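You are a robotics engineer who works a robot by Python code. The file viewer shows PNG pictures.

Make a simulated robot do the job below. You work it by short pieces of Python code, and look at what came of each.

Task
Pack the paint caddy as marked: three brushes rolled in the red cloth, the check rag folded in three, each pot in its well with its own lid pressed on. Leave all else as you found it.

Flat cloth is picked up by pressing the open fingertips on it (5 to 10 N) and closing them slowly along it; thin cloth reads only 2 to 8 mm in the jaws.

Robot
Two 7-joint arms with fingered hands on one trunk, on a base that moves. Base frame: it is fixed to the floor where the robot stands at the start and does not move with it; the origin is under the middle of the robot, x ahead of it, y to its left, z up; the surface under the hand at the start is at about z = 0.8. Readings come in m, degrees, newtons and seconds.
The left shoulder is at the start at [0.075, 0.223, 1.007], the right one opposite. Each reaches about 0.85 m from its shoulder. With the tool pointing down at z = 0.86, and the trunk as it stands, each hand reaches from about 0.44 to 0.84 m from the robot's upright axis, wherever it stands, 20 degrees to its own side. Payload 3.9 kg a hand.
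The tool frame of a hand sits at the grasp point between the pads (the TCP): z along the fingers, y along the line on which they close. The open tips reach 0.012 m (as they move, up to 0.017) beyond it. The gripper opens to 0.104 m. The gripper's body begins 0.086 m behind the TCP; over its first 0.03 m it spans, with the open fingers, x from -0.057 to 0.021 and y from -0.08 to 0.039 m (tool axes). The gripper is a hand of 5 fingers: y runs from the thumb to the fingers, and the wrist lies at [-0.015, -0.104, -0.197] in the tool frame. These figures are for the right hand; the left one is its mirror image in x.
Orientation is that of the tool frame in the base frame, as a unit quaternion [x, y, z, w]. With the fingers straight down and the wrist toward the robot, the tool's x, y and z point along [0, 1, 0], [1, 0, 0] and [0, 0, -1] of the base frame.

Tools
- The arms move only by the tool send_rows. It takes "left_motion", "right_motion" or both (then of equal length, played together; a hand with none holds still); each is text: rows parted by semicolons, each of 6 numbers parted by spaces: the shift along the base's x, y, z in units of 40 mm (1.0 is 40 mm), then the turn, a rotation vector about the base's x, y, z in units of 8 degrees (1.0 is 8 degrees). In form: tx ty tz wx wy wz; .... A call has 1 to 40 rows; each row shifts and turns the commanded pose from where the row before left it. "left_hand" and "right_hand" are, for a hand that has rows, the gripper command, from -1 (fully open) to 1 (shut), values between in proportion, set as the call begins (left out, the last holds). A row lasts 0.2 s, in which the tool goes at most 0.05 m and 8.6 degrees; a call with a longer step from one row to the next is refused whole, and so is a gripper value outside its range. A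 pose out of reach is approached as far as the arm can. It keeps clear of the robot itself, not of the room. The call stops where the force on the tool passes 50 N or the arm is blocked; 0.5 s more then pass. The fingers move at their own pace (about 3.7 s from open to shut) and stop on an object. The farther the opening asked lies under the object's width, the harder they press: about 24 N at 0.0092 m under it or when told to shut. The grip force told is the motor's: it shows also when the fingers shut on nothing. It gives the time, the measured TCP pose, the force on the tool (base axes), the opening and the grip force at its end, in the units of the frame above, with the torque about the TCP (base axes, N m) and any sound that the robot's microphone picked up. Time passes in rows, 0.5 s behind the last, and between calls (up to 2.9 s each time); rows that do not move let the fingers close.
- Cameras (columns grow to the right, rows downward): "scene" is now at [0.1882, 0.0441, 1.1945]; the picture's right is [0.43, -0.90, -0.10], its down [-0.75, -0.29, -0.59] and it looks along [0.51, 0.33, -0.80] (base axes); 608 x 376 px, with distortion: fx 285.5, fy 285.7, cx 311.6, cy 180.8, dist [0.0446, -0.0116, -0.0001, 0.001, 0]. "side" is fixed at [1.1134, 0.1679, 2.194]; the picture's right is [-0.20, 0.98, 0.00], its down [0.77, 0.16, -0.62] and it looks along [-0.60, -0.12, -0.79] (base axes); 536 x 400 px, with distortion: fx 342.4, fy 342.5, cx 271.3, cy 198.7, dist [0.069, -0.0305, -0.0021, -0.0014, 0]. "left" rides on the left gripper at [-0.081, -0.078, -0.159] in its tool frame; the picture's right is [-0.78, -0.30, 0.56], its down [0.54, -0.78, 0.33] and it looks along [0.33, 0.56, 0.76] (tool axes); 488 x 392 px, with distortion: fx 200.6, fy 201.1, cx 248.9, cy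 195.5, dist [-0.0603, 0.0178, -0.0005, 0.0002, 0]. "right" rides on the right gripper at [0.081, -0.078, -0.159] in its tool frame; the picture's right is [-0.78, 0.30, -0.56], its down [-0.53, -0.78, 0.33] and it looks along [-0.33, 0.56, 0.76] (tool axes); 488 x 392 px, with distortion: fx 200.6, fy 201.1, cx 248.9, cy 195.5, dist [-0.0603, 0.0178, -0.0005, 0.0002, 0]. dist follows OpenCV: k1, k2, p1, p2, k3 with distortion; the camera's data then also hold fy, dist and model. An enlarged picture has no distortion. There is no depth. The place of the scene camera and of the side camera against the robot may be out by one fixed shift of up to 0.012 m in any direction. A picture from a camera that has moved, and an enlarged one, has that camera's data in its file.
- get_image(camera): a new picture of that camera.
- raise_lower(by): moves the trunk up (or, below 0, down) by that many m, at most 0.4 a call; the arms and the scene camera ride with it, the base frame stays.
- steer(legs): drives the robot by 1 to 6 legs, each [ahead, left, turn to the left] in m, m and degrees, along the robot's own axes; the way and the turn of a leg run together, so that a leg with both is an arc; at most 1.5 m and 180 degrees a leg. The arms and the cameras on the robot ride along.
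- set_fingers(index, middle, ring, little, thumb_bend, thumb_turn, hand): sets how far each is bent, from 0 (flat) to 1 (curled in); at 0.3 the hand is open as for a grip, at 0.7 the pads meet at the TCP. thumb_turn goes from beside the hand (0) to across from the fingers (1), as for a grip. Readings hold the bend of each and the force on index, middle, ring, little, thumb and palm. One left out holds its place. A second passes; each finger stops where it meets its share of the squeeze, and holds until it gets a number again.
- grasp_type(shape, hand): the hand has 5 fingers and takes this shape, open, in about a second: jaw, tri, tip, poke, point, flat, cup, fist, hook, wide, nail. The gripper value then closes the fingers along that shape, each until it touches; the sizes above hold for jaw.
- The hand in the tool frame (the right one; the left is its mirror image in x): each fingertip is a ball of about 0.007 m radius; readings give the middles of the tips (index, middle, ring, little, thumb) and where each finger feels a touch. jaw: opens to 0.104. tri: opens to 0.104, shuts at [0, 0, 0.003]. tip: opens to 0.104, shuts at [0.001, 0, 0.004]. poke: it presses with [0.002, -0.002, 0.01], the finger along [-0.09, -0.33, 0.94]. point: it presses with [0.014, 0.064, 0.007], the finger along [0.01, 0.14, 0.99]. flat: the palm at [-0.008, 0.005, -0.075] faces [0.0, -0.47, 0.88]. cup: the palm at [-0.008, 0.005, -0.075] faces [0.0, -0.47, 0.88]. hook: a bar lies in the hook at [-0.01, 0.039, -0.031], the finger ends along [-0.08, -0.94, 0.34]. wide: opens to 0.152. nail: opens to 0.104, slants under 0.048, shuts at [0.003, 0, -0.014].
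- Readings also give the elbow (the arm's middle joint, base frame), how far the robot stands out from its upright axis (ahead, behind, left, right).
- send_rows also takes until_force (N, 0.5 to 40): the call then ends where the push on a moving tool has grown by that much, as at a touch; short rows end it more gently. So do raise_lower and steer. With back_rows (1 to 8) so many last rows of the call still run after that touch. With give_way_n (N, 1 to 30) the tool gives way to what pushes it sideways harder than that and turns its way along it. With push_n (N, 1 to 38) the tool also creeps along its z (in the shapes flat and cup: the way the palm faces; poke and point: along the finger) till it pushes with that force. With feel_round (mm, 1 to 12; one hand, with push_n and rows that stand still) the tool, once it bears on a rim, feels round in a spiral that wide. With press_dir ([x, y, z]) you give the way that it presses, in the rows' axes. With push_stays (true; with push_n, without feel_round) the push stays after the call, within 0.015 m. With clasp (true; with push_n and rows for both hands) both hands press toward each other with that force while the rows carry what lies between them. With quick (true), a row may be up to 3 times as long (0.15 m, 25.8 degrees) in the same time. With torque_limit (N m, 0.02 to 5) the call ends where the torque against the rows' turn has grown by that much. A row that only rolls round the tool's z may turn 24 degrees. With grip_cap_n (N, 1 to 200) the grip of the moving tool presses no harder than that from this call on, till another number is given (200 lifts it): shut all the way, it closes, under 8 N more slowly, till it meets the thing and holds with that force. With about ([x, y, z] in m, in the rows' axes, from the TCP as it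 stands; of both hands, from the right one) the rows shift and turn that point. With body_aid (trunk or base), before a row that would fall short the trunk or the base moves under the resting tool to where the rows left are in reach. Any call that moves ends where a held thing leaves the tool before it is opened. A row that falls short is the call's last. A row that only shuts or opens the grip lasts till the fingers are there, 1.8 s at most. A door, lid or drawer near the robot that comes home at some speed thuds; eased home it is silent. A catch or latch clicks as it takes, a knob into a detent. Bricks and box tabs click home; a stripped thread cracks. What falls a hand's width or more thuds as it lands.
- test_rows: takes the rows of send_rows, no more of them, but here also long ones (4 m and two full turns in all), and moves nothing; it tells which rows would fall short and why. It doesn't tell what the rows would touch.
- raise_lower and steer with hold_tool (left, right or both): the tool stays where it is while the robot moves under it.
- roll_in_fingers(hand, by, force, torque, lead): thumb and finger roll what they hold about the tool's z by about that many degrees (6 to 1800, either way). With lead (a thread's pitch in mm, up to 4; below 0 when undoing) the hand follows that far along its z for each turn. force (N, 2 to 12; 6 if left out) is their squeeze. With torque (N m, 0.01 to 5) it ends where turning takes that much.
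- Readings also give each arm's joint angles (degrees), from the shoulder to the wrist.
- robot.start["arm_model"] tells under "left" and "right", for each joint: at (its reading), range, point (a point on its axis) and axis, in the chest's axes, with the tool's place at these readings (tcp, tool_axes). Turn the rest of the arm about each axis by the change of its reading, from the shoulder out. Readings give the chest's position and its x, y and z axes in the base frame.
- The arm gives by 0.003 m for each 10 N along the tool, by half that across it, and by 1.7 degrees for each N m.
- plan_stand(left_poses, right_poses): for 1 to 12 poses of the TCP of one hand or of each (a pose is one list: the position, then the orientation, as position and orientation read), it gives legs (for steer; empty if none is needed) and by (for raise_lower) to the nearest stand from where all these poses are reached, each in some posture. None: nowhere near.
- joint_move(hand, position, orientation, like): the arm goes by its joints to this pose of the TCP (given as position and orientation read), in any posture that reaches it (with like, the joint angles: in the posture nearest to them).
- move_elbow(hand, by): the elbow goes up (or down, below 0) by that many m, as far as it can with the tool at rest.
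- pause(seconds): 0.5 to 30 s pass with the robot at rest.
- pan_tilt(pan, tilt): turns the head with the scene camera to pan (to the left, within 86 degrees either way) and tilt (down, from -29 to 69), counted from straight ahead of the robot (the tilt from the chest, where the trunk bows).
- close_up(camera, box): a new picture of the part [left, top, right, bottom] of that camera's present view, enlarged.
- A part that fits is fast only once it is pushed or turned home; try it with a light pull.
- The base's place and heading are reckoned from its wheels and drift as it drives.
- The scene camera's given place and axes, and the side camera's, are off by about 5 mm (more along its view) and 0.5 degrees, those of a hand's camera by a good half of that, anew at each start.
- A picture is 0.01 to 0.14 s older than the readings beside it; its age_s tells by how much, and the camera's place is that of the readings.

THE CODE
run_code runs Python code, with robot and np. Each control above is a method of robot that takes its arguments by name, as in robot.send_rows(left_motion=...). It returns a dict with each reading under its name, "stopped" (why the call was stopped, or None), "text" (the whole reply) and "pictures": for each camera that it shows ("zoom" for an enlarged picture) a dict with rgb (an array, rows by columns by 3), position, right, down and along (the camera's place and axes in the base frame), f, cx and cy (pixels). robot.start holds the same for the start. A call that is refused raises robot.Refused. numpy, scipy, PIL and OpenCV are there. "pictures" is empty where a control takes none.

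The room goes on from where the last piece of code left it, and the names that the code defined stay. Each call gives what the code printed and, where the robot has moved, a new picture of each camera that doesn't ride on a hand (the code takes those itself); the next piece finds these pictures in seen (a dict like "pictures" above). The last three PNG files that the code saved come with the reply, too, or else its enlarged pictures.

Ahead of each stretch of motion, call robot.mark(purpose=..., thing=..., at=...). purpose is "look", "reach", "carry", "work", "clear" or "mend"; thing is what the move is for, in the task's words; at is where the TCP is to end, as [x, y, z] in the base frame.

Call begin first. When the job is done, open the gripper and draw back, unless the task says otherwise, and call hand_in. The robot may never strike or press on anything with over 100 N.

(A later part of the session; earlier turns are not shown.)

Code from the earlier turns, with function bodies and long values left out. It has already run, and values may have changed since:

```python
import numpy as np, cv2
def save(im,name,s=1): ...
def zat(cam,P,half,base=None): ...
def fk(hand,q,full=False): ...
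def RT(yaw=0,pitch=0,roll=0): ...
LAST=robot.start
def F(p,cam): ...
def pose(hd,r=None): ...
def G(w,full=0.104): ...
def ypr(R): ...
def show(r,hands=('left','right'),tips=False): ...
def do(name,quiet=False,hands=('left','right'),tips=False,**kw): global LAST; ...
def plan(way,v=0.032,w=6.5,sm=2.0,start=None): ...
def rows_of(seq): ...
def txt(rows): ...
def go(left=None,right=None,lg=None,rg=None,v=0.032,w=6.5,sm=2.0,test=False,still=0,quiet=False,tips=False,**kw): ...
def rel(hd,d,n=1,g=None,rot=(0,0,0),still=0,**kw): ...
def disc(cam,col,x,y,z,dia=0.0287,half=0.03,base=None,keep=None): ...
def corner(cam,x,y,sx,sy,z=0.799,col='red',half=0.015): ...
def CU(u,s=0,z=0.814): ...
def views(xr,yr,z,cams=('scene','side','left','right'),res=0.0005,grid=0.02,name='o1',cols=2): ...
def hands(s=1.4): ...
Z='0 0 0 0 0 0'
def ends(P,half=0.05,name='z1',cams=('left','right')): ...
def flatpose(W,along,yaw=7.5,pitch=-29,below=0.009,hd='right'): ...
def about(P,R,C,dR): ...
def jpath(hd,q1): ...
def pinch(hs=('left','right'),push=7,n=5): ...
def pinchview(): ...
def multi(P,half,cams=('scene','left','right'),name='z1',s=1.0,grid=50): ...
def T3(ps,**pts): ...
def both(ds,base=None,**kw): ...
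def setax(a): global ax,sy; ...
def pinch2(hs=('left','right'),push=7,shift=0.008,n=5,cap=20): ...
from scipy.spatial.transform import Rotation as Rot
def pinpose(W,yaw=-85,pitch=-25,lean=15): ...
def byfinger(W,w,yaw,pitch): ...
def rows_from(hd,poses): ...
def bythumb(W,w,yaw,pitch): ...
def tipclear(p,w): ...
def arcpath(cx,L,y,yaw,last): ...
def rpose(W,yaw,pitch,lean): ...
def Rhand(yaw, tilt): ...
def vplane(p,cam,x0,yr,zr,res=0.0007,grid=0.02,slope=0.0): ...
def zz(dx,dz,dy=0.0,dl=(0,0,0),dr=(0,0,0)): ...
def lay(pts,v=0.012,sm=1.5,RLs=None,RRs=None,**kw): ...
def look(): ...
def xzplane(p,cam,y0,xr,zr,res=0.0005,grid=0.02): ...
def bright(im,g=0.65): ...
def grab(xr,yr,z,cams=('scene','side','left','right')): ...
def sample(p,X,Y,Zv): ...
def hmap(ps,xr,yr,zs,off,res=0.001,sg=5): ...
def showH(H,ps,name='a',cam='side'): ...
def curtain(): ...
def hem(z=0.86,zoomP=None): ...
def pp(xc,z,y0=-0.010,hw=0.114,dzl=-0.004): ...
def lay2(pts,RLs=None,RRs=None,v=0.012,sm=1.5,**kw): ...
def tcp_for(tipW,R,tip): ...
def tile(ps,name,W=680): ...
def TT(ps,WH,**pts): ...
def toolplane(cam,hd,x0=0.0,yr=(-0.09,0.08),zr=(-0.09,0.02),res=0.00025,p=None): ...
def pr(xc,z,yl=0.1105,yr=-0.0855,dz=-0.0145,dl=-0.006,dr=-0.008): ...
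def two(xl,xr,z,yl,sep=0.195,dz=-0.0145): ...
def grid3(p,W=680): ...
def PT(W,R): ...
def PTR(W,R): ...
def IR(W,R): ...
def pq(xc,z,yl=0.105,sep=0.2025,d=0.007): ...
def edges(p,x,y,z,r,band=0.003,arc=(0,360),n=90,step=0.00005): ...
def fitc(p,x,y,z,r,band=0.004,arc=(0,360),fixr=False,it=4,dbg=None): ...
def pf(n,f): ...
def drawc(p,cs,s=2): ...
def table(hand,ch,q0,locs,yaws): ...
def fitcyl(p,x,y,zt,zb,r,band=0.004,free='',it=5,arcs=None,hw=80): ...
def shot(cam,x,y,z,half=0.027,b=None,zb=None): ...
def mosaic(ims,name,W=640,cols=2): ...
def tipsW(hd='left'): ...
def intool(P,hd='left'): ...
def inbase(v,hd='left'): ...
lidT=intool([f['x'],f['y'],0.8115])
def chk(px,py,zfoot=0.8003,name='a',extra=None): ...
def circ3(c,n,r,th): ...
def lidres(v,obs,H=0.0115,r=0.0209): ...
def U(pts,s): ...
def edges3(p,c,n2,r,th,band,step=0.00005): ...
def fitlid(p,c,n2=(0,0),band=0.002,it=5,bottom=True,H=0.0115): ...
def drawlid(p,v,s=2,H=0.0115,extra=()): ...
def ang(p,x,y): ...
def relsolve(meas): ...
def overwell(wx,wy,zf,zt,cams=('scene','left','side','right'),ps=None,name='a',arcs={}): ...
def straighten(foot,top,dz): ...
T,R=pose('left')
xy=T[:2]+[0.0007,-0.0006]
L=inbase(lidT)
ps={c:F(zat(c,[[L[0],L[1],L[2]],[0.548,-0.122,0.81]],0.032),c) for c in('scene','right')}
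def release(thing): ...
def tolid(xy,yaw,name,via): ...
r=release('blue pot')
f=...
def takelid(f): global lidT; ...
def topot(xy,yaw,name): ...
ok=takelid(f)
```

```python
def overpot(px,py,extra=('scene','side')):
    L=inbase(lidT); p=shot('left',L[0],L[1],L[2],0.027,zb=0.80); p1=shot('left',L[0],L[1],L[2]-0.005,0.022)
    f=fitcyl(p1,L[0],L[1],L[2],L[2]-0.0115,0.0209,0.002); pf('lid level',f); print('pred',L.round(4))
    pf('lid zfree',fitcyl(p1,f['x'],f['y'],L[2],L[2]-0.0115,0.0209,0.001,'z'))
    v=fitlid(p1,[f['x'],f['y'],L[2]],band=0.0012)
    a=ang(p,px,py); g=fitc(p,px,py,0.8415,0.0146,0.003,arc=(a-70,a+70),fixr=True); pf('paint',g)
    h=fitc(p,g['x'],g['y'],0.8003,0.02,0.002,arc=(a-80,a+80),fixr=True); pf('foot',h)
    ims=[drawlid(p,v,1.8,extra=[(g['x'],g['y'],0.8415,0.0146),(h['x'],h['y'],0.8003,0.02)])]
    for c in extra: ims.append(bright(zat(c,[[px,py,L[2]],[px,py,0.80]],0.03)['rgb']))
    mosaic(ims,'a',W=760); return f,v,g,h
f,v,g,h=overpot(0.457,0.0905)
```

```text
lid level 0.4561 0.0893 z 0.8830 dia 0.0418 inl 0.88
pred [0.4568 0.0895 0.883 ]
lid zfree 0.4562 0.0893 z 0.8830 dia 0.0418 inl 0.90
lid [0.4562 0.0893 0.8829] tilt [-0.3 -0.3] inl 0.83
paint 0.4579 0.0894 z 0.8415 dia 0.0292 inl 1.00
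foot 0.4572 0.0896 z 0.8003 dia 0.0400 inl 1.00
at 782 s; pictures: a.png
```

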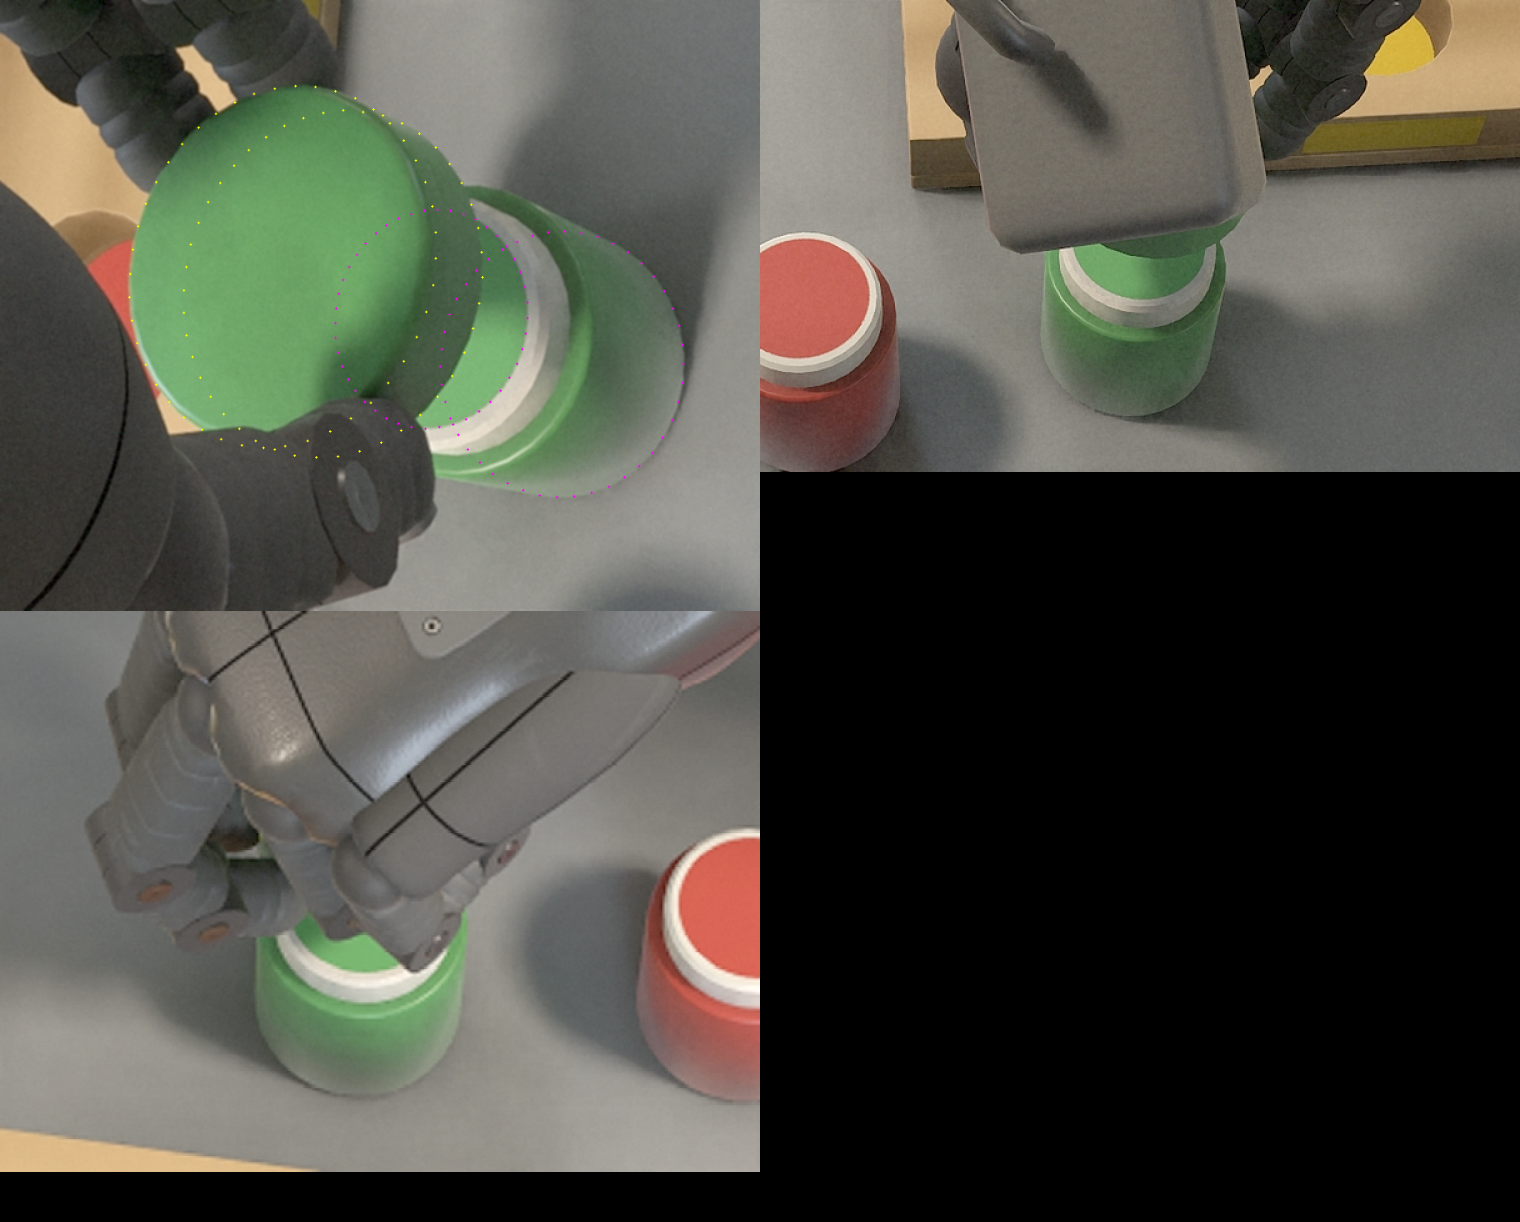

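```python
lidT=intool(v[:3]); T,R=pose('left'); d=np.array([(g['x']+h['x'])/2-v[0],(g['y']+h['y'])/2-v[1]])
robot.mark(purpose='carry',thing='green lid',at=[*(T[:2]+d),0.849])
r=go(left=[(np.r_[T[:2]+d,0.872],R),(np.r_[T[:2]+d,0.858],R)],v=0.006,sm=1.5,still=1,tips=True)
def nearpot(px,py,extra=('scene','side')):
    L=inbase(lidT); p=shot('left',L[0],L[1],L[2],0.027,zb=0.80); p1=shot('left',L[0],L[1],L[2]-0.005,0.022)
    f=fitcyl(p1,L[0],L[1],L[2],L[2]-0.0115,0.0209,0.0012); pf('lid level',f); print('pred',L.round(4))
    v=fitlid(p1,[f['x'],f['y'],L[2]],band=0.001)
    a=ang(p,px,py); h=fitc(p,px,py,0.8003,0.02,0.002,arc=(a-80,a+80),fixr=True); pf('foot',h)
    ims=[drawlid(p,v,1.8,extra=[(h['x'],h['y'],0.8003,0.02)])]
    for c in extra: ims.append(bright(zat(c,[[px,py,L[2]],[px,py,0.80]],0.027)['rgb']))
    mosaic(ims,'a',W=760); return f,v,h
f2,v2,h2=nearpot(h['x'],h['y'])
```

```text
t 783.7 stopped: None | base [0.0268, 0.1315, 0.0] chest z 1.0127
  left [0.458  0.0894 0.8587] [-58.3   0.6   0. ] F [-0.1, 0.4, 0.4] open 0.0298 grip 24.0 ff [12.7, 12.0, 0.0, 0.0, 24.1, 0.1] q [113, 28, -90, 119, 78, -60, 38]
    tips [[-0.0085, 0.0232, 0.0034], [0.0088, 0.0217, 0.0039], [0.025, -0.0039, -0.0656], [0.0367, -0.006, -0.0695], [0.0, -0.0264, 0.0043]] [0.58, 0.58, 1.0, 1.0, 0.55, 1.0]
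  note: ["left joints allow a turn about the tool's z of: [190.0, -150.0]"]
lid level 0.4580 0.0907 z 0.8582 dia 0.0418 inl 0.82
pred [0.4577 0.0904 0.8582]
lid [0.458  0.0907 0.8583] tilt [0.5 0.2] inl 0.78
foot 0.4569 0.0897 z 0.8003 dia 0.0400 inl 0.98
at 784 s; pictures: scene, side, a.png
```

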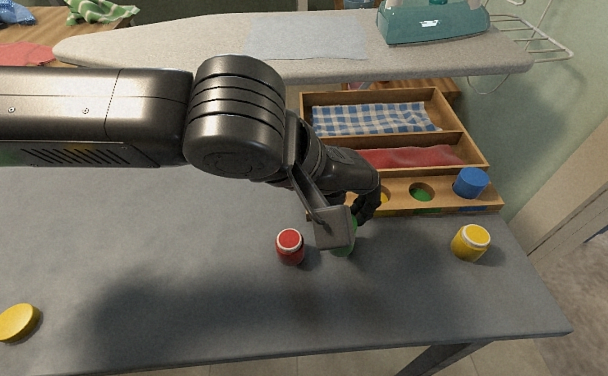

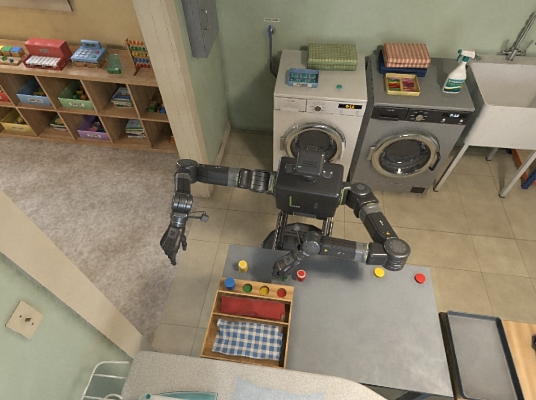

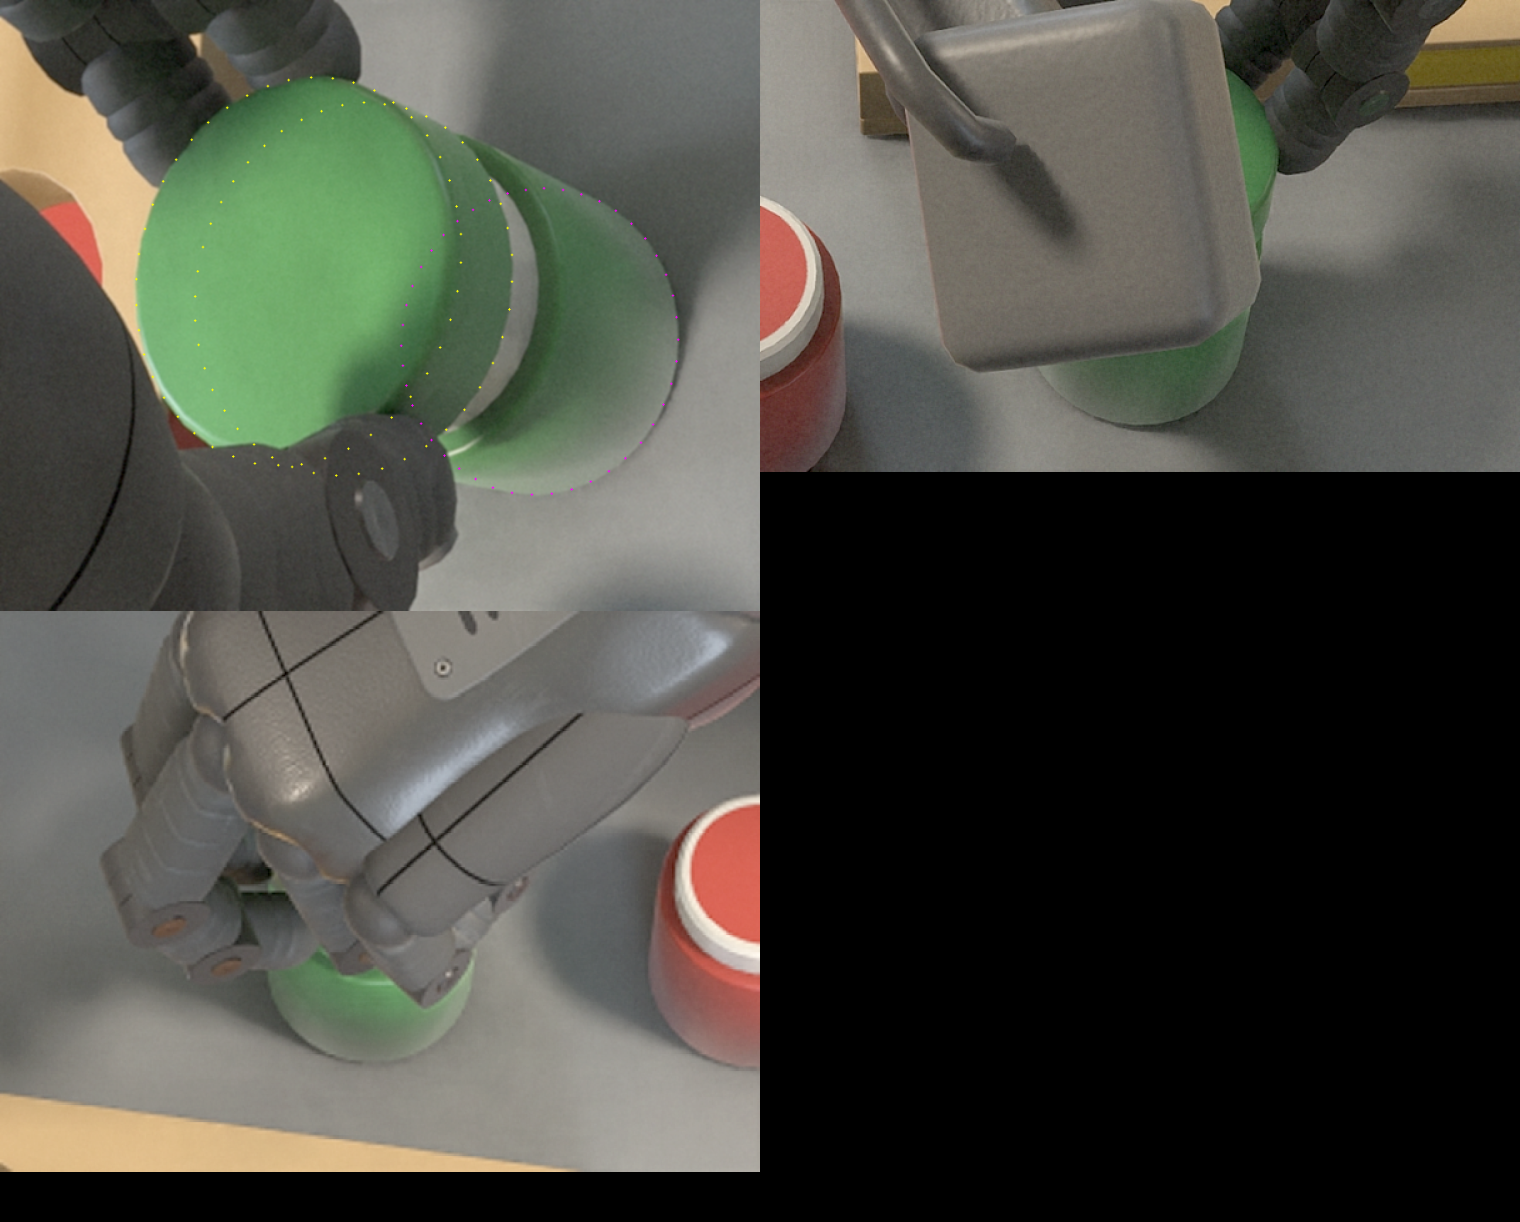

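```python
def seton(d,zend=0.8465):
    rows=['%.4f %.4f -0.01 0 0 0'%(d[0]/0.04,d[1]/0.04)]; T,_=pose('left'); n=int(round((T[2]-0.0004-zend)/0.0014))
    rows+=['0 0 -0.035 0 0 0']*n
    r=do('send_rows',left_motion=';'.join(rows),until_force=2.5,hands=('left',),tips=True); return r
r=seton([-0.0005,-0.0011])
f2,v2,h2=nearpot(h['x'],h['y'],extra=('side',))
```

```text
t 786.0 stopped: None | base [0.0268, 0.1315, 0.0] chest z 1.0127
  left [0.4577 0.0881 0.8481] [-58.3   0.6   0. ] F [-0.1, 0.1, 2.6] open 0.03 grip 24.0 ff [12.8, 11.4, 0.1, 0.0, 24.3, 0.1] q [112, 28, -91, 119, 76, -59, 39]
    tips [[-0.0094, 0.0216, 0.0043], [0.0088, 0.0217, 0.0039], [0.025, -0.0039, -0.0656], [0.0367, -0.006, -0.0695], [0.0, -0.0264, 0.0043]] [0.58, 0.58, 1.0, 1.0, 0.55, 1.0]
  note: ["left joints allow a turn about the tool's z of: [190.0, -150.0]"]
lid level 0.4586 0.0893 z 0.8476 dia 0.0418 inl 0.70
pred [0.4574 0.0891 0.8476]
lid [0.4576 0.0896 0.8484] tilt [-1.7  0.5] inl 0.76
foot 0.4578 0.0895 z 0.8003 dia 0.0400 inl 0.94
at 786 s; pictures: scene, side, a.png
```

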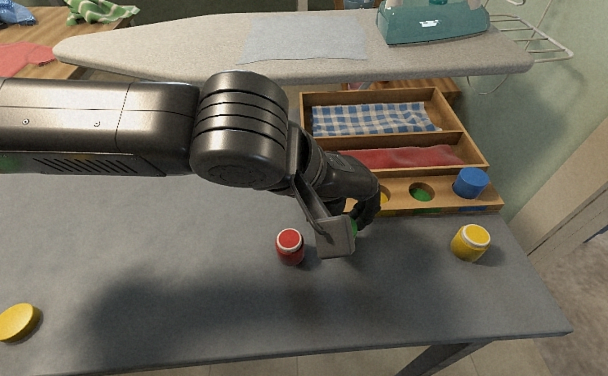

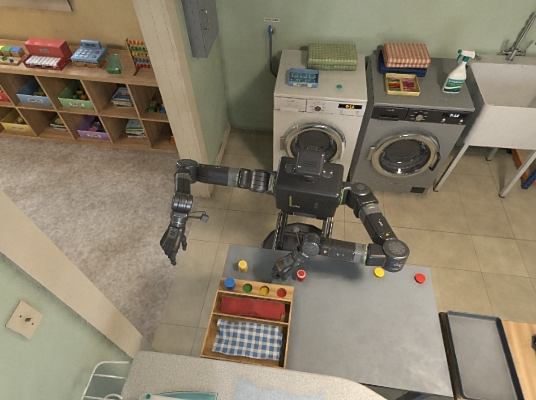

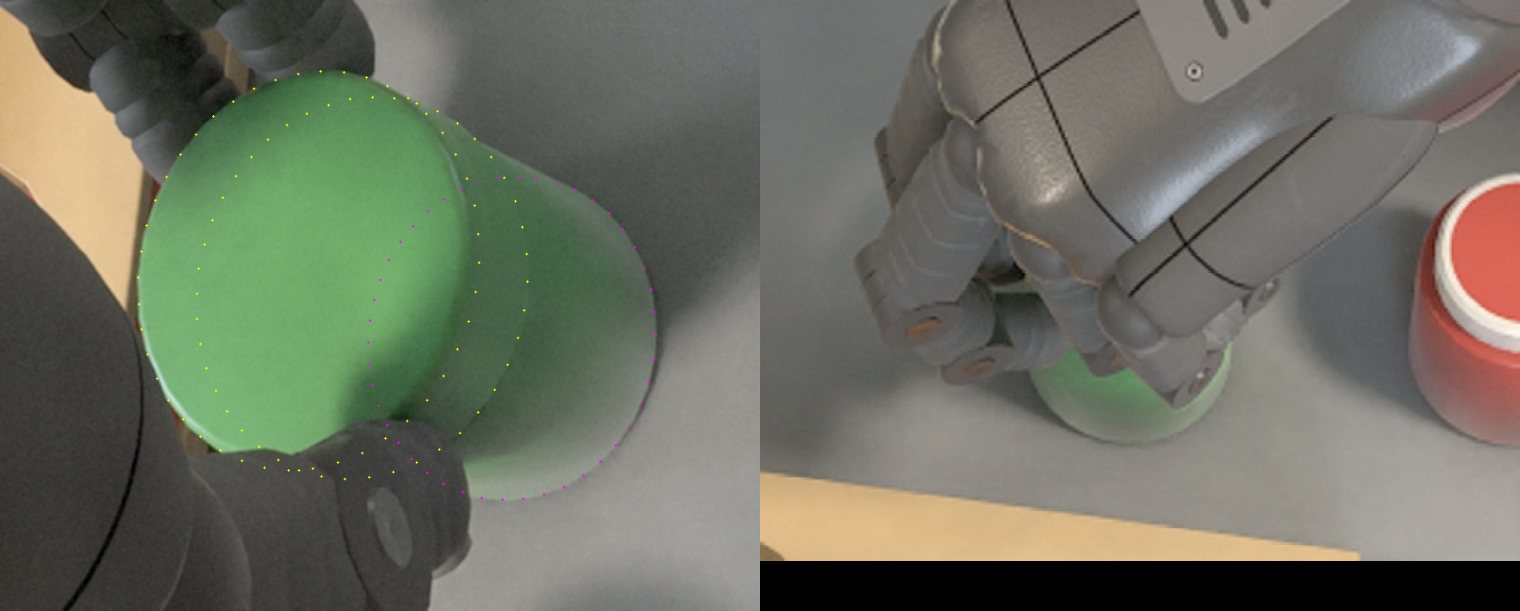

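```python
def press(name,n=11,F=18):
    T,_=pose('left'); robot.mark(purpose='work',thing=name,at=list(T+[0,0,-0.004]))
    r=do('send_rows',left_motion=';'.join(['0 0 -0.025 0 0 0']*n),until_force=F,hands=('left',),tips=True)
    return 'snap' in r['text']
def liftpot(name,at):
    robot.mark(purpose='carry',thing=name,at=list(at))
    r=do('send_rows',left_motion='0 0 0.1 0 0 0;0 0 0.17 0 0 0;0 0 0.25 0 0 0;0 0 0.3 0 0 0;0 0 0.3 0 0 0;'+Z,hands=('left',),tips=True); return r
snapped=press('green lid')
print('snapped',snapped)
if snapped:
    F0=LAST['left_contact_force']
    r=liftpot('green pot',[0.544,-0.0495,0.892])
    L=inbase(lidT); mosaic([bright(shot('left',L[0],L[1],L[2],0.035,zb=0.80)['rgb']),bright(zat('side',[[0.459,0.087,0.80],[0.459,0.087,0.88]],0.035)['rgb'])],'a',W=760)
```

```text
t 788.6 stopped: None | base [0.0268, 0.1315, 0.0] chest z 1.0129
  left [0.4578 0.0872 0.8442] [-58.3  -0.    0.1] F [-0.6, 2.6, 18.3] open 0.03 grip 23.8 ff [12.4, 11.2, 0.0, 0.0, 24.9, 0.0] q [111, 28, -91, 119, 75, -59, 40]
    tips [[-0.0084, 0.0206, 0.0039], [0.0094, 0.0212, 0.0028], [0.025, -0.0039, -0.0656], [0.0367, -0.006, -0.0695], [0.0004, -0.0267, 0.0035]] [0.59, 0.6, 1.0, 1.0, 0.58, 1.0]
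  note: ["left joints allow a turn about the tool's z of: [190.0, -140.0]", 'heard: snap']
snapped True
t 790.0 stopped: None | base [0.0268, 0.1315, 0.0] chest z 1.012
  left [0.4573 0.0886 0.8808] [-58.3   0.6   0. ] F [-0.5, 0.3, -0.6] open 0.0286 grip 23.7 ff [11.5, 11.1, 0.0, 0.0, 23.0, 0.1] q [116, 28, -88, 118, 82, -61, 38]
    tips [[-0.01, 0.0202, 0.0031], [0.0088, 0.0212, 0.0041], [0.025, -0.0039, -0.0656], [0.0367, -0.006, -0.0695], [0.0004, -0.0267, 0.0035]] [0.59, 0.59, 1.0, 1.0, 0.58, 1.0]
  note: ["left joints allow a turn about the tool's z of: [190.0, -150.0]"]
at 790 s; pictures: scene, side, a.png
```

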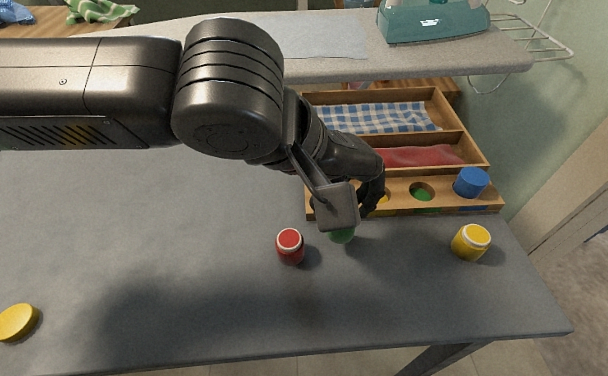

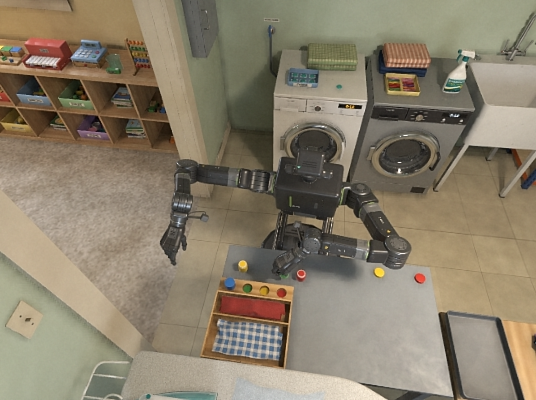

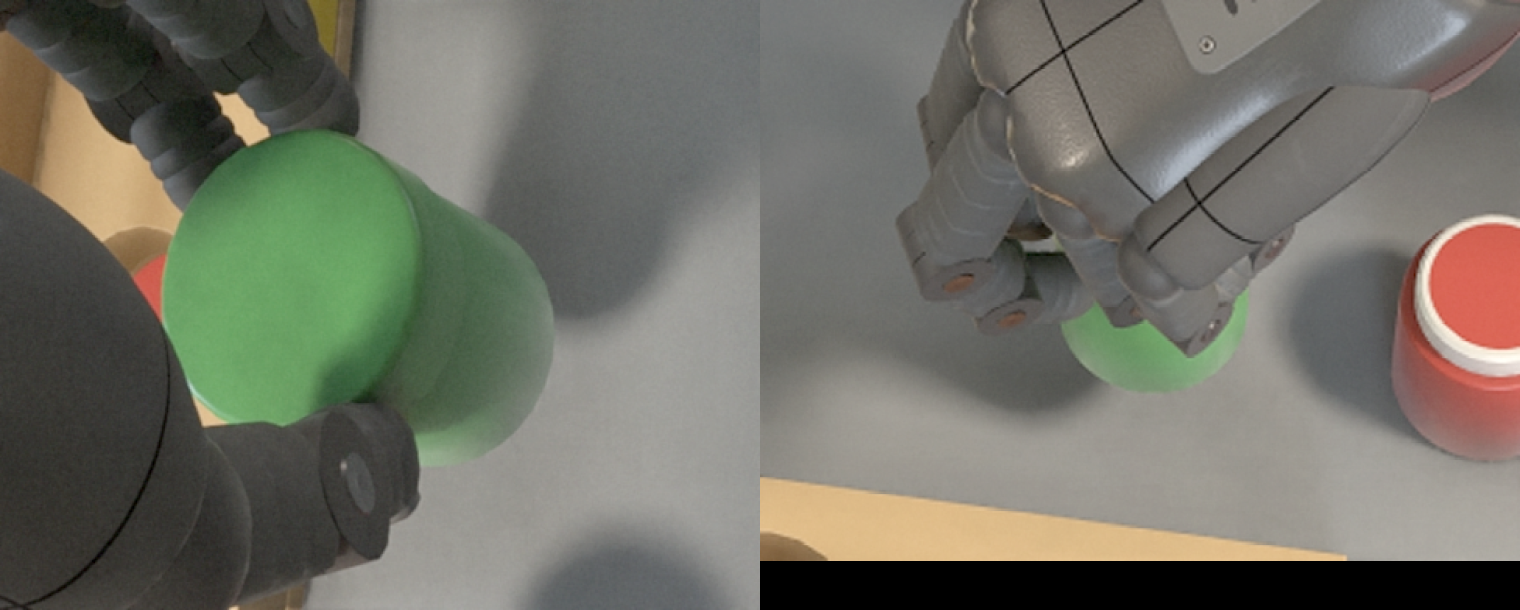

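```python
def towell(xy,yaw,name,via):
    T,R=pose('left'); Rw=Rot.from_euler('z',yaw-ypr(R)[0],degrees=True)*R; W=np.r_[xy,0.890]-np.r_[Rw.apply(lidT)[:2],0]
    PL=[(np.array(q),None) for q in via]+[(W,Rw)]
    t=go(left=PL+[(W+[0,0,-0.04],Rw)],v=0.025,test=True)
    if 'every row is in reach' not in str(t): return False
    robot.mark(purpose='carry',thing=name,at=[W[0],W[1],0.852])
    go(left=PL,v=0.025,sm=3,still=1,tips=True); return True
if towell(np.array([0.5443,-0.0492]),-50,'green pot',[(0.495,0.04,0.90)]):
    foot,top=overwell(0.5427,-0.0495,0.8435,0.8903)
```

```text
11 rows: every row is in reach
left fingertips at the last pose, as now bent (base frame): [[0.551, -0.073, 0.846], [0.566, -0.062, 0.846], [0.562, -0.032, 0.916], [0.57, -0.023, 0.92], [0.528, -0.029, 0.847]]
t 792.4 stopped: None | base [0.0268, 0.1315, 0.0] chest z 1.0131
  left [ 0.5446 -0.0507  0.8902] [-49.9   0.2   0.1] F [-0.4, 0.2, -0.8] open 0.0287 grip 24.5 ff [11.8, 12.2, 0.0, 0.0, 23.7, 0.0] q [116, 0, -90, 82, 81, -61, 37]
    tips [[-0.01, 0.0202, 0.0031], [0.0079, 0.0215, 0.0036], [0.025, -0.0039, -0.0656], [0.0367, -0.006, -0.0695], [0.0004, -0.0267, 0.0035]] [0.59, 0.59, 1.0, 1.0, 0.57, 1.0]
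  note: ["left joints allow a turn about the tool's z of: [80.0, -70.0]"]
scene well 0.5425 -0.0494 (1.00) foot +0.0015 +0.0013 (0.94) top +0.0015 +0.0000 (0.64)
left well 0.5446 -0.0490 (0.99) foot +0.0014 +0.0014 (0.99) top +0.0011 +0.0003 (0.80)
side well 0.5461 -0.0530 (1.00) foot +0.0018 +0.0014 (1.00) 
Traceback (most recent call last):
  File "code311", line 9, in <module>
    foot,top=overwell(0.5427,-0.0495,0.8435,0.8903)
             ~~~~~~~~^^^^^^^^^^^^^^^^^^^^^^^^^^^^^^
  File "code302", line 16, in overwell
    f=fitc(p,w['x']+T[0]-wx,w['y']+T[1]-wy,zf,0.02,0.004,arc=(a+lo,a+hi),fixr=True)
             ~^^^^^
TypeError: 'NoneType' object is not subscriptable
at 792 s; pictures: scene, side, 2706_zoom.png, 2708_zoom.png, 2710_zoom.png
```

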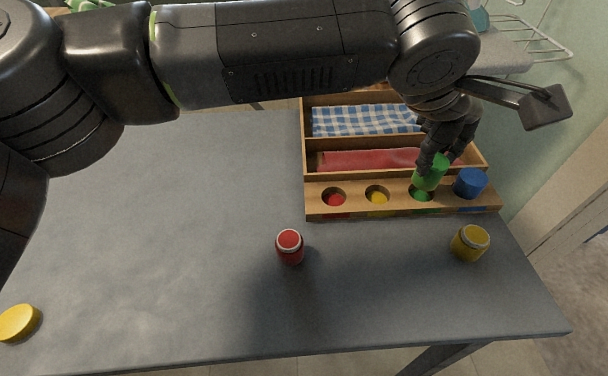

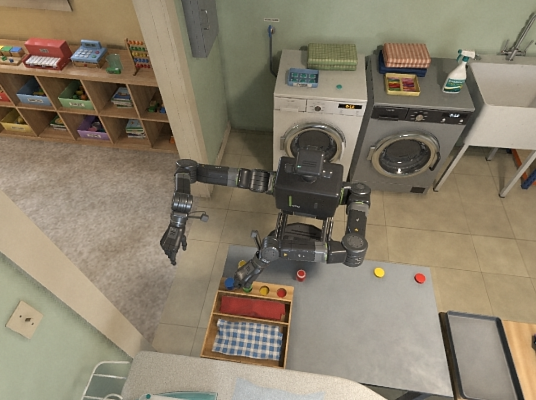

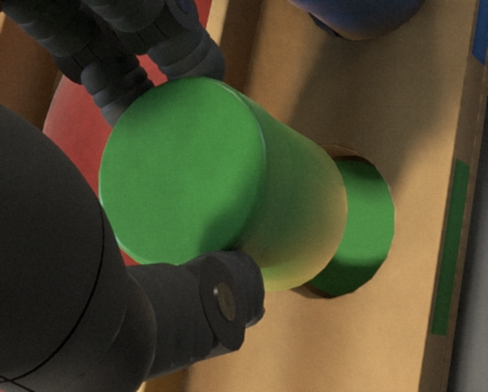

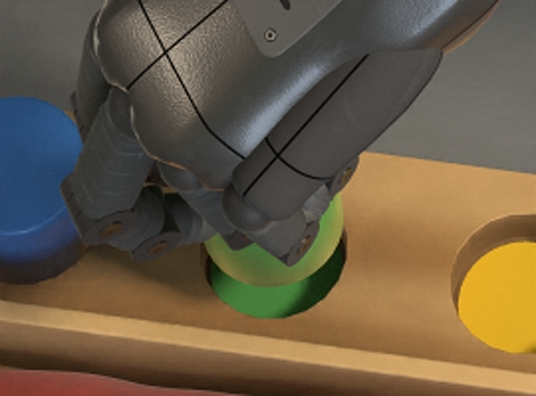

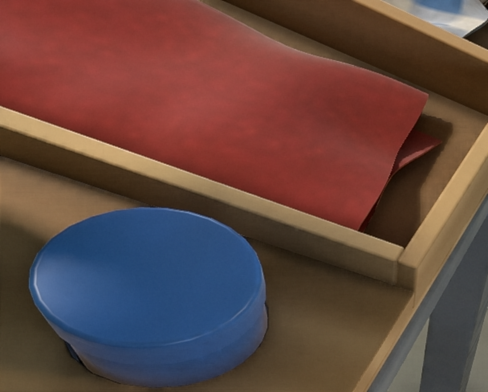

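```python
foot=np.array([0.0016,0.0014,0.8433]); top=np.array([0.0013,0.0002,0.8903])
P,R2=straighten(foot,top,-0.019); print(P,ypr(R2))
r=go(left=[(P,R2)],v=0.006,w=1.5,sm=1.5,still=1)
def nearwell(wx,wy,zf,cams=('scene','left','side'),wl=None):
    T=inbase(lidT); ims=[]
    for c in cams:
        p=F(zat(c,[[T[0],T[1],T[2]-0.02],[wx,wy,0.815]],0.027),c); x,y=wl[c]; a=ang(p,x,y)
        w=fitc(p,x,y,0.819,0.0209,0.001,arc=(a-70,a+70),fixr=True,it=2)
        f=fitc(p,w['x'],w['y'],zf,0.02,0.0015,arc=(a-70,a+70),fixr=True)
        print(c,'well %.4f %.4f (%.2f)'%(w['x'],w['y'],w['inl']),'foot %+.4f %+.4f (%.2f)'%(f['x']-w['x'],f['y']-w['y'],f['inl']))
        ims.append(drawc(p,[(w['x'],w['y'],0.819,0.0209),(f['x'],f['y'],zf,0.02)],1.5))
    mosaic(ims,'a',W=700)
nearwell(0.5427,-0.0495,pose('left')[0][2]-0.8902+0.8433,wl={'scene':(0.5425,-0.0494),'left':(0.5446,-0.049),'side':(0.5461,-0.053)})
```

```text
[ 0.5433 -0.0509  0.8712] [-49.9  -0.7  -1.1]
t 793.7 stopped: None | base [0.0268, 0.1315, 0.0] chest z 1.013
  left [ 0.5442 -0.0513  0.8702] [-49.9  -0.5  -1.2] F [-0.3, 0.2, -0.7] open 0.0295 grip 23.7 ff [13.4, 11.4, 0.0, 0.1, 23.8, 0.0] q [113, 1, -91, 84, 79, -59, 39]
  note: ["left joints allow a turn about the tool's z of: [80.0, -70.0]"]
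scene well 0.5427 -0.0494 (1.00) foot +0.0008 -0.0002 (1.00)
left well 0.5448 -0.0489 (1.00) foot +0.0009 -0.0001 (0.99)
side well 0.5460 -0.0529 (0.84) foot +0.0011 -0.0002 (1.00)
at 794 s; pictures: scene, side, a.png
```

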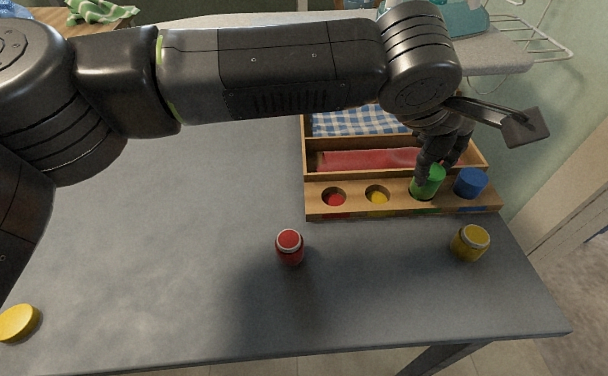

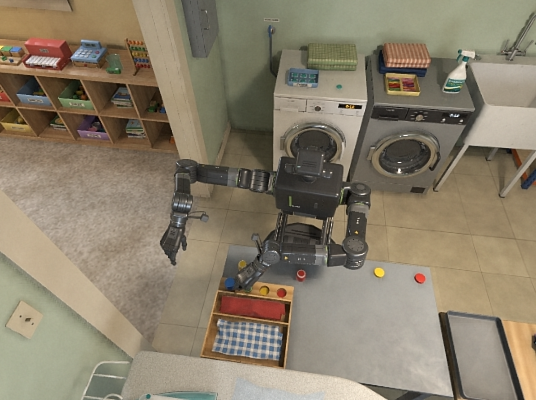

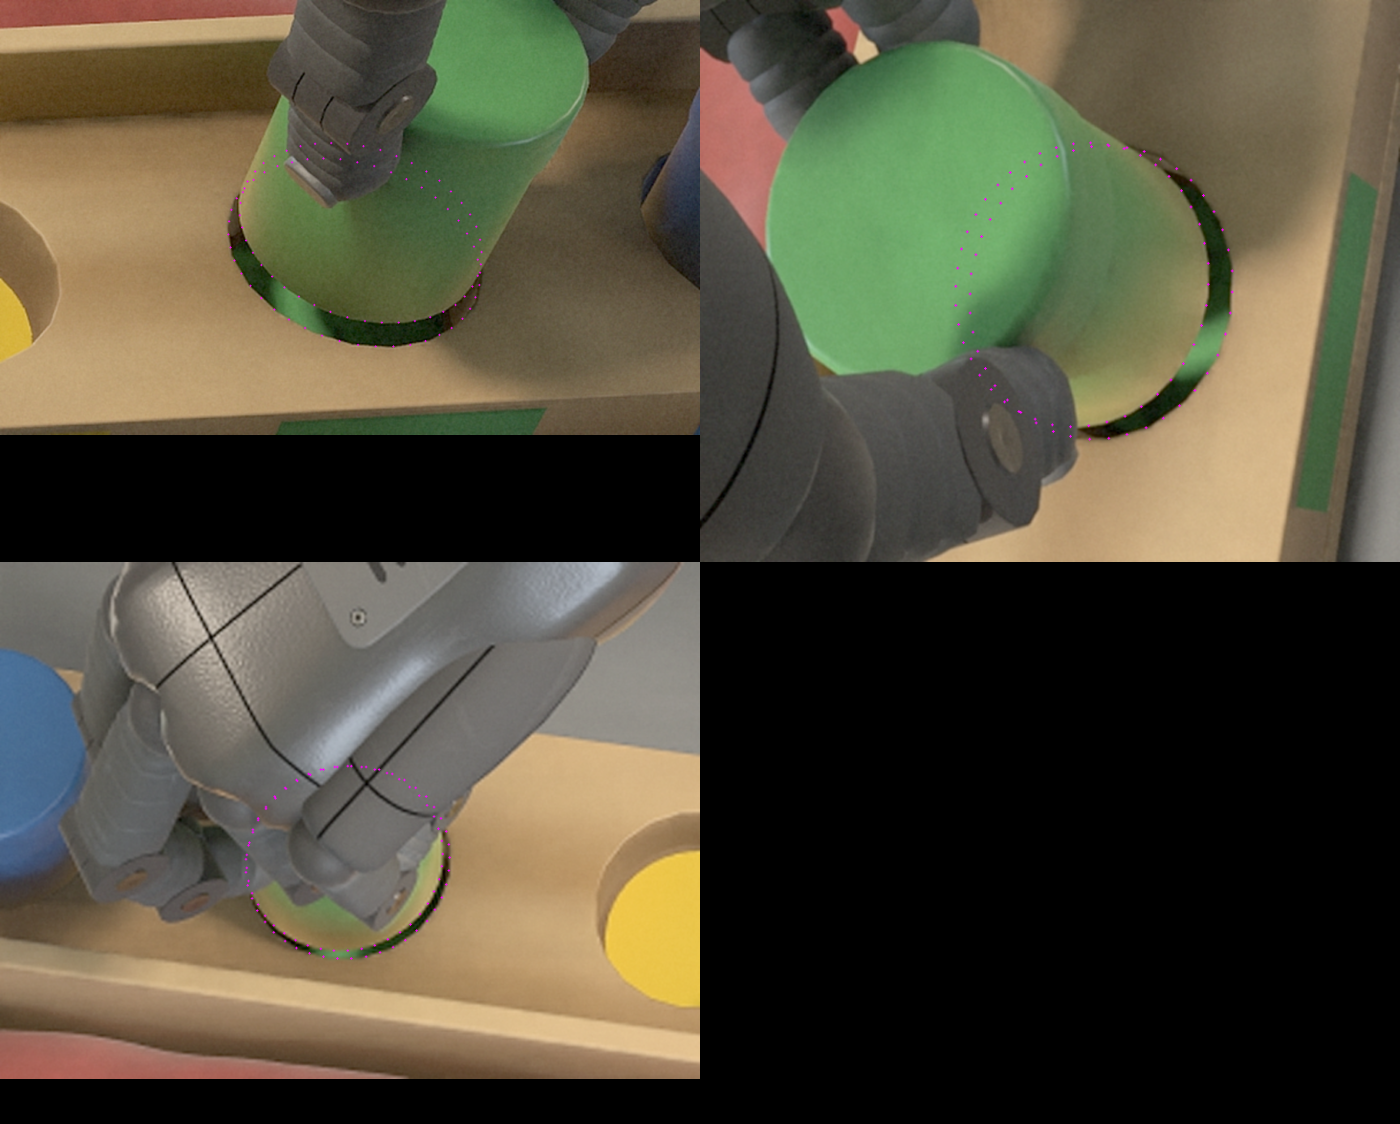

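```python
def insert(d,zend=0.849):
    T,_=pose('left'); rows=['%.4f %.4f -0.02 0 0 0'%(d[0]/0.04,d[1]/0.04)]; n=int(round((T[2]-0.0008-zend)/0.002))
    rows+=['0 0 -0.05 0 0 0']*n
    return do('send_rows',left_motion=';'.join(rows),until_force=2.5,hands=('left',),tips=True)
r=insert([-0.0008,0.0002])
L=inbase(lidT); mosaic([bright(zat(c,[[L[0],L[1],L[2]],[L[0],L[1],0.81]],0.035)['rgb']) for c in('scene','left')],'b',W=700)
if pose('left')[0][2]<0.8535:
    r=release('green pot')
    if r['left_opening']>0.05:
        f=tolid(np.array([0.3535,0.4915]),-75,'yellow lid',[(np.array([0.41,0.40,0.90]),RT(-72))])
```

```text
t 796.7 stopped: stopped in row 11 (left hand): the force on the tool changed by as much as was asked; the commanded pose now lies on the row's line, as far along as the tool got | base [0.0268, 0.1315, 0.0] chest z 1.013
  left [ 0.5434 -0.0504  0.8516] [-49.9  -0.5  -1.2] F [0.0, 0.2, 0.6] open 0.0295 grip 23.7 ff [13.2, 12.9, 0.0, 0.0, 24.9, 0.0] q [112, 2, -92, 84, 76, -58, 40]
    tips [[-0.0076, 0.0212, 0.0043], [0.0091, 0.0225, 0.0032], [0.025, -0.0039, -0.0656], [0.0367, -0.006, -0.0695], [0.0022, -0.0264, 0.0031]] [0.59, 0.59, 1.0, 1.0, 0.58, 1.0]
  note: ["left joints allow a turn about the tool's z of: [80.0, -70.0]", "stopped in row 11 (left hand): the force on the tool changed by as much as was asked; the commanded pose now lies on the row's line, as far along as the tool got"]
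t 798.6 stopped: None | base [0.0268, 0.1315, 0.0] chest z 1.0131
  left [ 0.5434 -0.0503  0.8514] [-49.9  -0.5  -1.2] F [-0.1, 0.1, 0.2] open 0.0561 grip 0.0 ff [0.1, 0.0, 0.0, 0.1, 0.0, 0.1] q [112, 2, -92, 84, 76, -58, 40]
    tips [[-0.0087, 0.0353, 0.0035], [0.0079, 0.0349, 0.0037], [0.0246, -0.0065, -0.055], [0.0371, -0.0072, -0.0624], [0.0002, -0.0365, 0.0029]] [0.48, 0.49, 0.95, 0.96, 0.48, 1.0]
  note: ["left joints allow a turn about the tool's z of: [80.0, -70.0]"]
22 rows: every row is in reach
left fingertips at the last pose, as now bent (base frame): [[0.353, 0.455, 0.809], [0.37, 0.459, 0.809], [0.375, 0.504, 0.868], [0.387, 0.508, 0.875], [0.344, 0.526, 0.81]]
t 803.9 stopped: None | base [0.0268, 0.1315, 0.0] chest z 1.0127
  left [0.3536 0.4909 0.824 ] [-74.9  -0.1   0.1] F [-0.1, 0.4, 0.1] open 0.0561 grip 0.0 ff [0.0, 0.0, 0.0, 0.1, 0.0, 0.0] q [101, 104, -84, 123, 124, -72, -60]
  note: ["left joints allow a turn about the tool's z of: [150.0, -60.0]"]
yellow lid 0.3530 0.4918 z 0.8115 dia 0.0418 inl 0.99
at 804 s; pictures: scene, side, b.png, a.png
```

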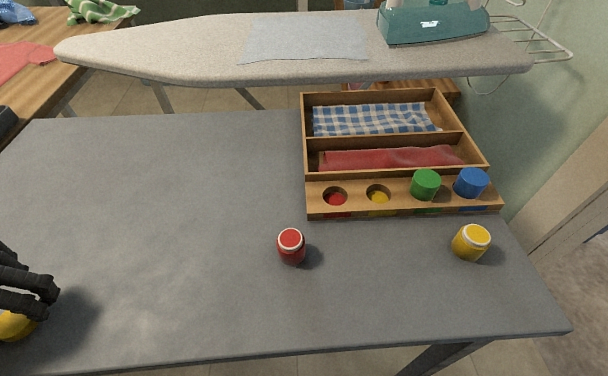

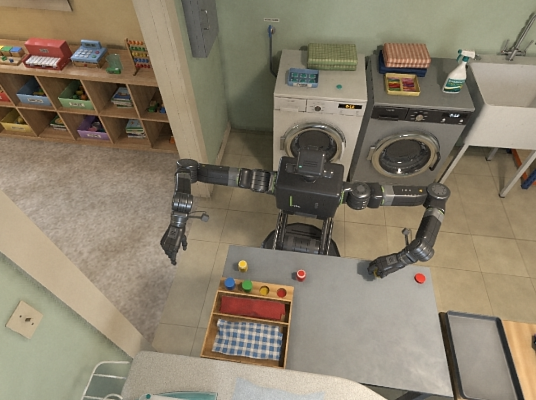

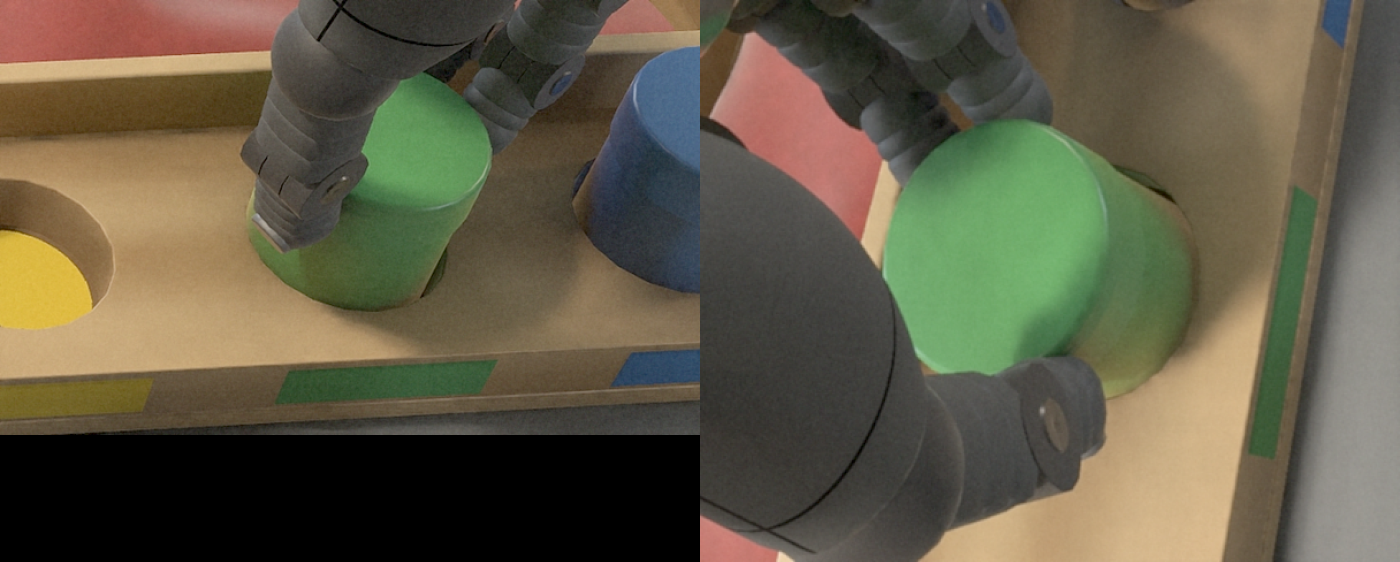

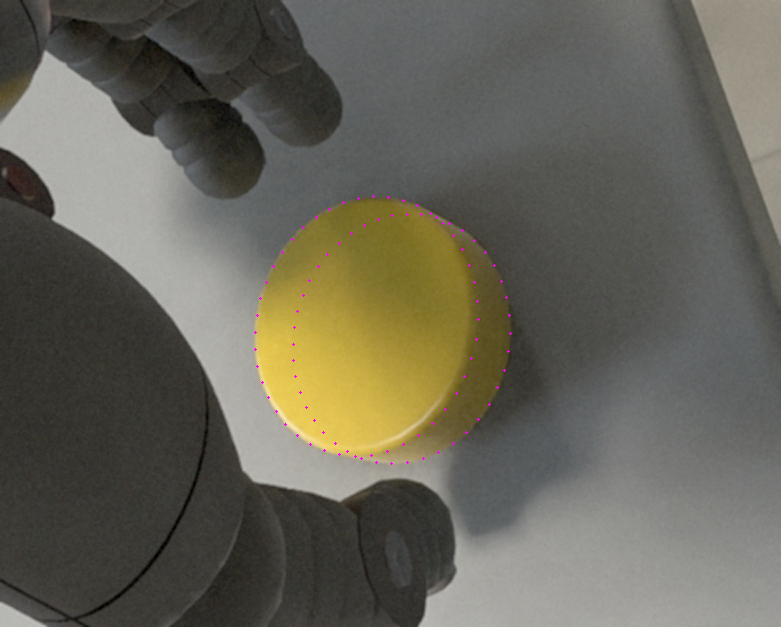

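```python
def topot(xy,yaw,name,via=()):
    T,R=pose('left'); Rp=RT(yaw); tgt=np.r_[xy,0.884]-np.r_[Rp.apply(lidT)[:2],0]
    PL=[(T+[0.002,-0.003,0.03],R),(T+[0.025,-0.06,0.075],R)]+[(np.array(q),None) for q in via]+[(tgt+[0,0.05,0.008],Rp),(tgt,Rp)]; vs=[0.02,0.035]+[0.044]*len(via)+[0.044,0.022]
    t=go(left=PL+[(tgt+[0,0,-0.048],Rp)],v=vs+[0.02],test=True)
    if 'every row is in reach' not in str(t): return False
    robot.mark(purpose='carry',thing=name,at=list(tgt))
    go(left=PL,v=vs,sm=2.5,still=1,tips=True); return True
ok=takelid(f)
if ok and topot(np.array([0.4512,-0.0938]),-68,'yellow lid',via=[(0.45,0.22,0.895)]):
    f,v,g,h=overpot(0.451,-0.0938)
```

```text
t 805.2 stopped: None | base [0.0268, 0.1315, 0.0] chest z 1.0127
  left [0.3526 0.4918 0.8124] [-74.9  -0.1   0.1] F [-0.1, 0.3, 0.1] open 0.0561 grip 0.1 ff [0.0, 0.0, 0.1, 0.0, 0.0, 0.1] q [100, 104, -86, 123, 123, -70, -61]
  note: ["left joints allow a turn about the tool's z of: [150.0, -60.0]"]
t 807.2 stopped: None | base [0.0268, 0.1315, 0.0] chest z 1.0127
  left [0.3528 0.4917 0.8122] [-74.9  -0.1   0.1] F [-0.2, 0.3, 0.1] open 0.0304 grip 24.4 ff [12.0, 11.4, 0.1, 0.0, 23.6, 0.0] q [100, 104, -86, 123, 123, -70, -61]
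    tips [[-0.0101, 0.0231, 0.0036], [0.0076, 0.0227, 0.0034], [0.0254, -0.0068, -0.0611], [0.0365, -0.0074, -0.0674], [0.0001, -0.0256, 0.0028]] [0.58, 0.58, 1.0, 1.0, 0.55, 1.0]
  note: ["left joints allow a turn about the tool's z of: [150.0, -60.0]"]
lid held 0.3528 0.4925 z 0.8115 dia 0.0418 inl 0.85
lidT [ 0.0002 -0.0008  0.0007]
22 rows: every row is in reach
left fingertips at the last pose, as now bent (base frame): [[0.45, -0.12, 0.832], [0.467, -0.113, 0.833], [0.472, -0.079, 0.898], [0.481, -0.074, 0.904], [0.441, -0.071, 0.833]]
t 812.2 stopped: None | base [0.0268, 0.1315, 0.0] chest z 1.0134
  left [ 0.4507 -0.0944  0.8839] [-68.1   0.1  -0.1] F [-0.1, 0.5, 0.1] open 0.0305 grip 24.0 ff [13.7, 12.5, 0.0, 0.0, 24.0, 0.1] q [116, -4, -88, 90, 84, -58, 30]
    tips [[-0.0091, 0.023, 0.0037], [0.0091, 0.0226, 0.0035], [0.025, -0.0046, -0.0642], [0.037, -0.0041, -0.0707], [0.0001, -0.0256, 0.0028]] [0.58, 0.58, 1.0, 1.0, 0.55, 1.0]
  note: ["left joints allow a turn about the tool's z of: [80.0, -60.0]"]
lid level 0.4506 -0.0939 z 0.8832 dia 0.0418 inl 0.63
pred [ 0.4506 -0.0936  0.8832]
lid zfree 0.4517 -0.0943 z 0.8816 dia 0.0418 inl 0.83
lid [ 0.451  -0.0936  0.8835] tilt [3.2 2. ] inl 0.82
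paint 0.4516 -0.0931 z 0.8415 dia 0.0292 inl 1.00
foot 0.4509 -0.0927 z 0.8003 dia 0.0400 inl 1.00
at 812 s; pictures: scene, side, b.png, a.png
```

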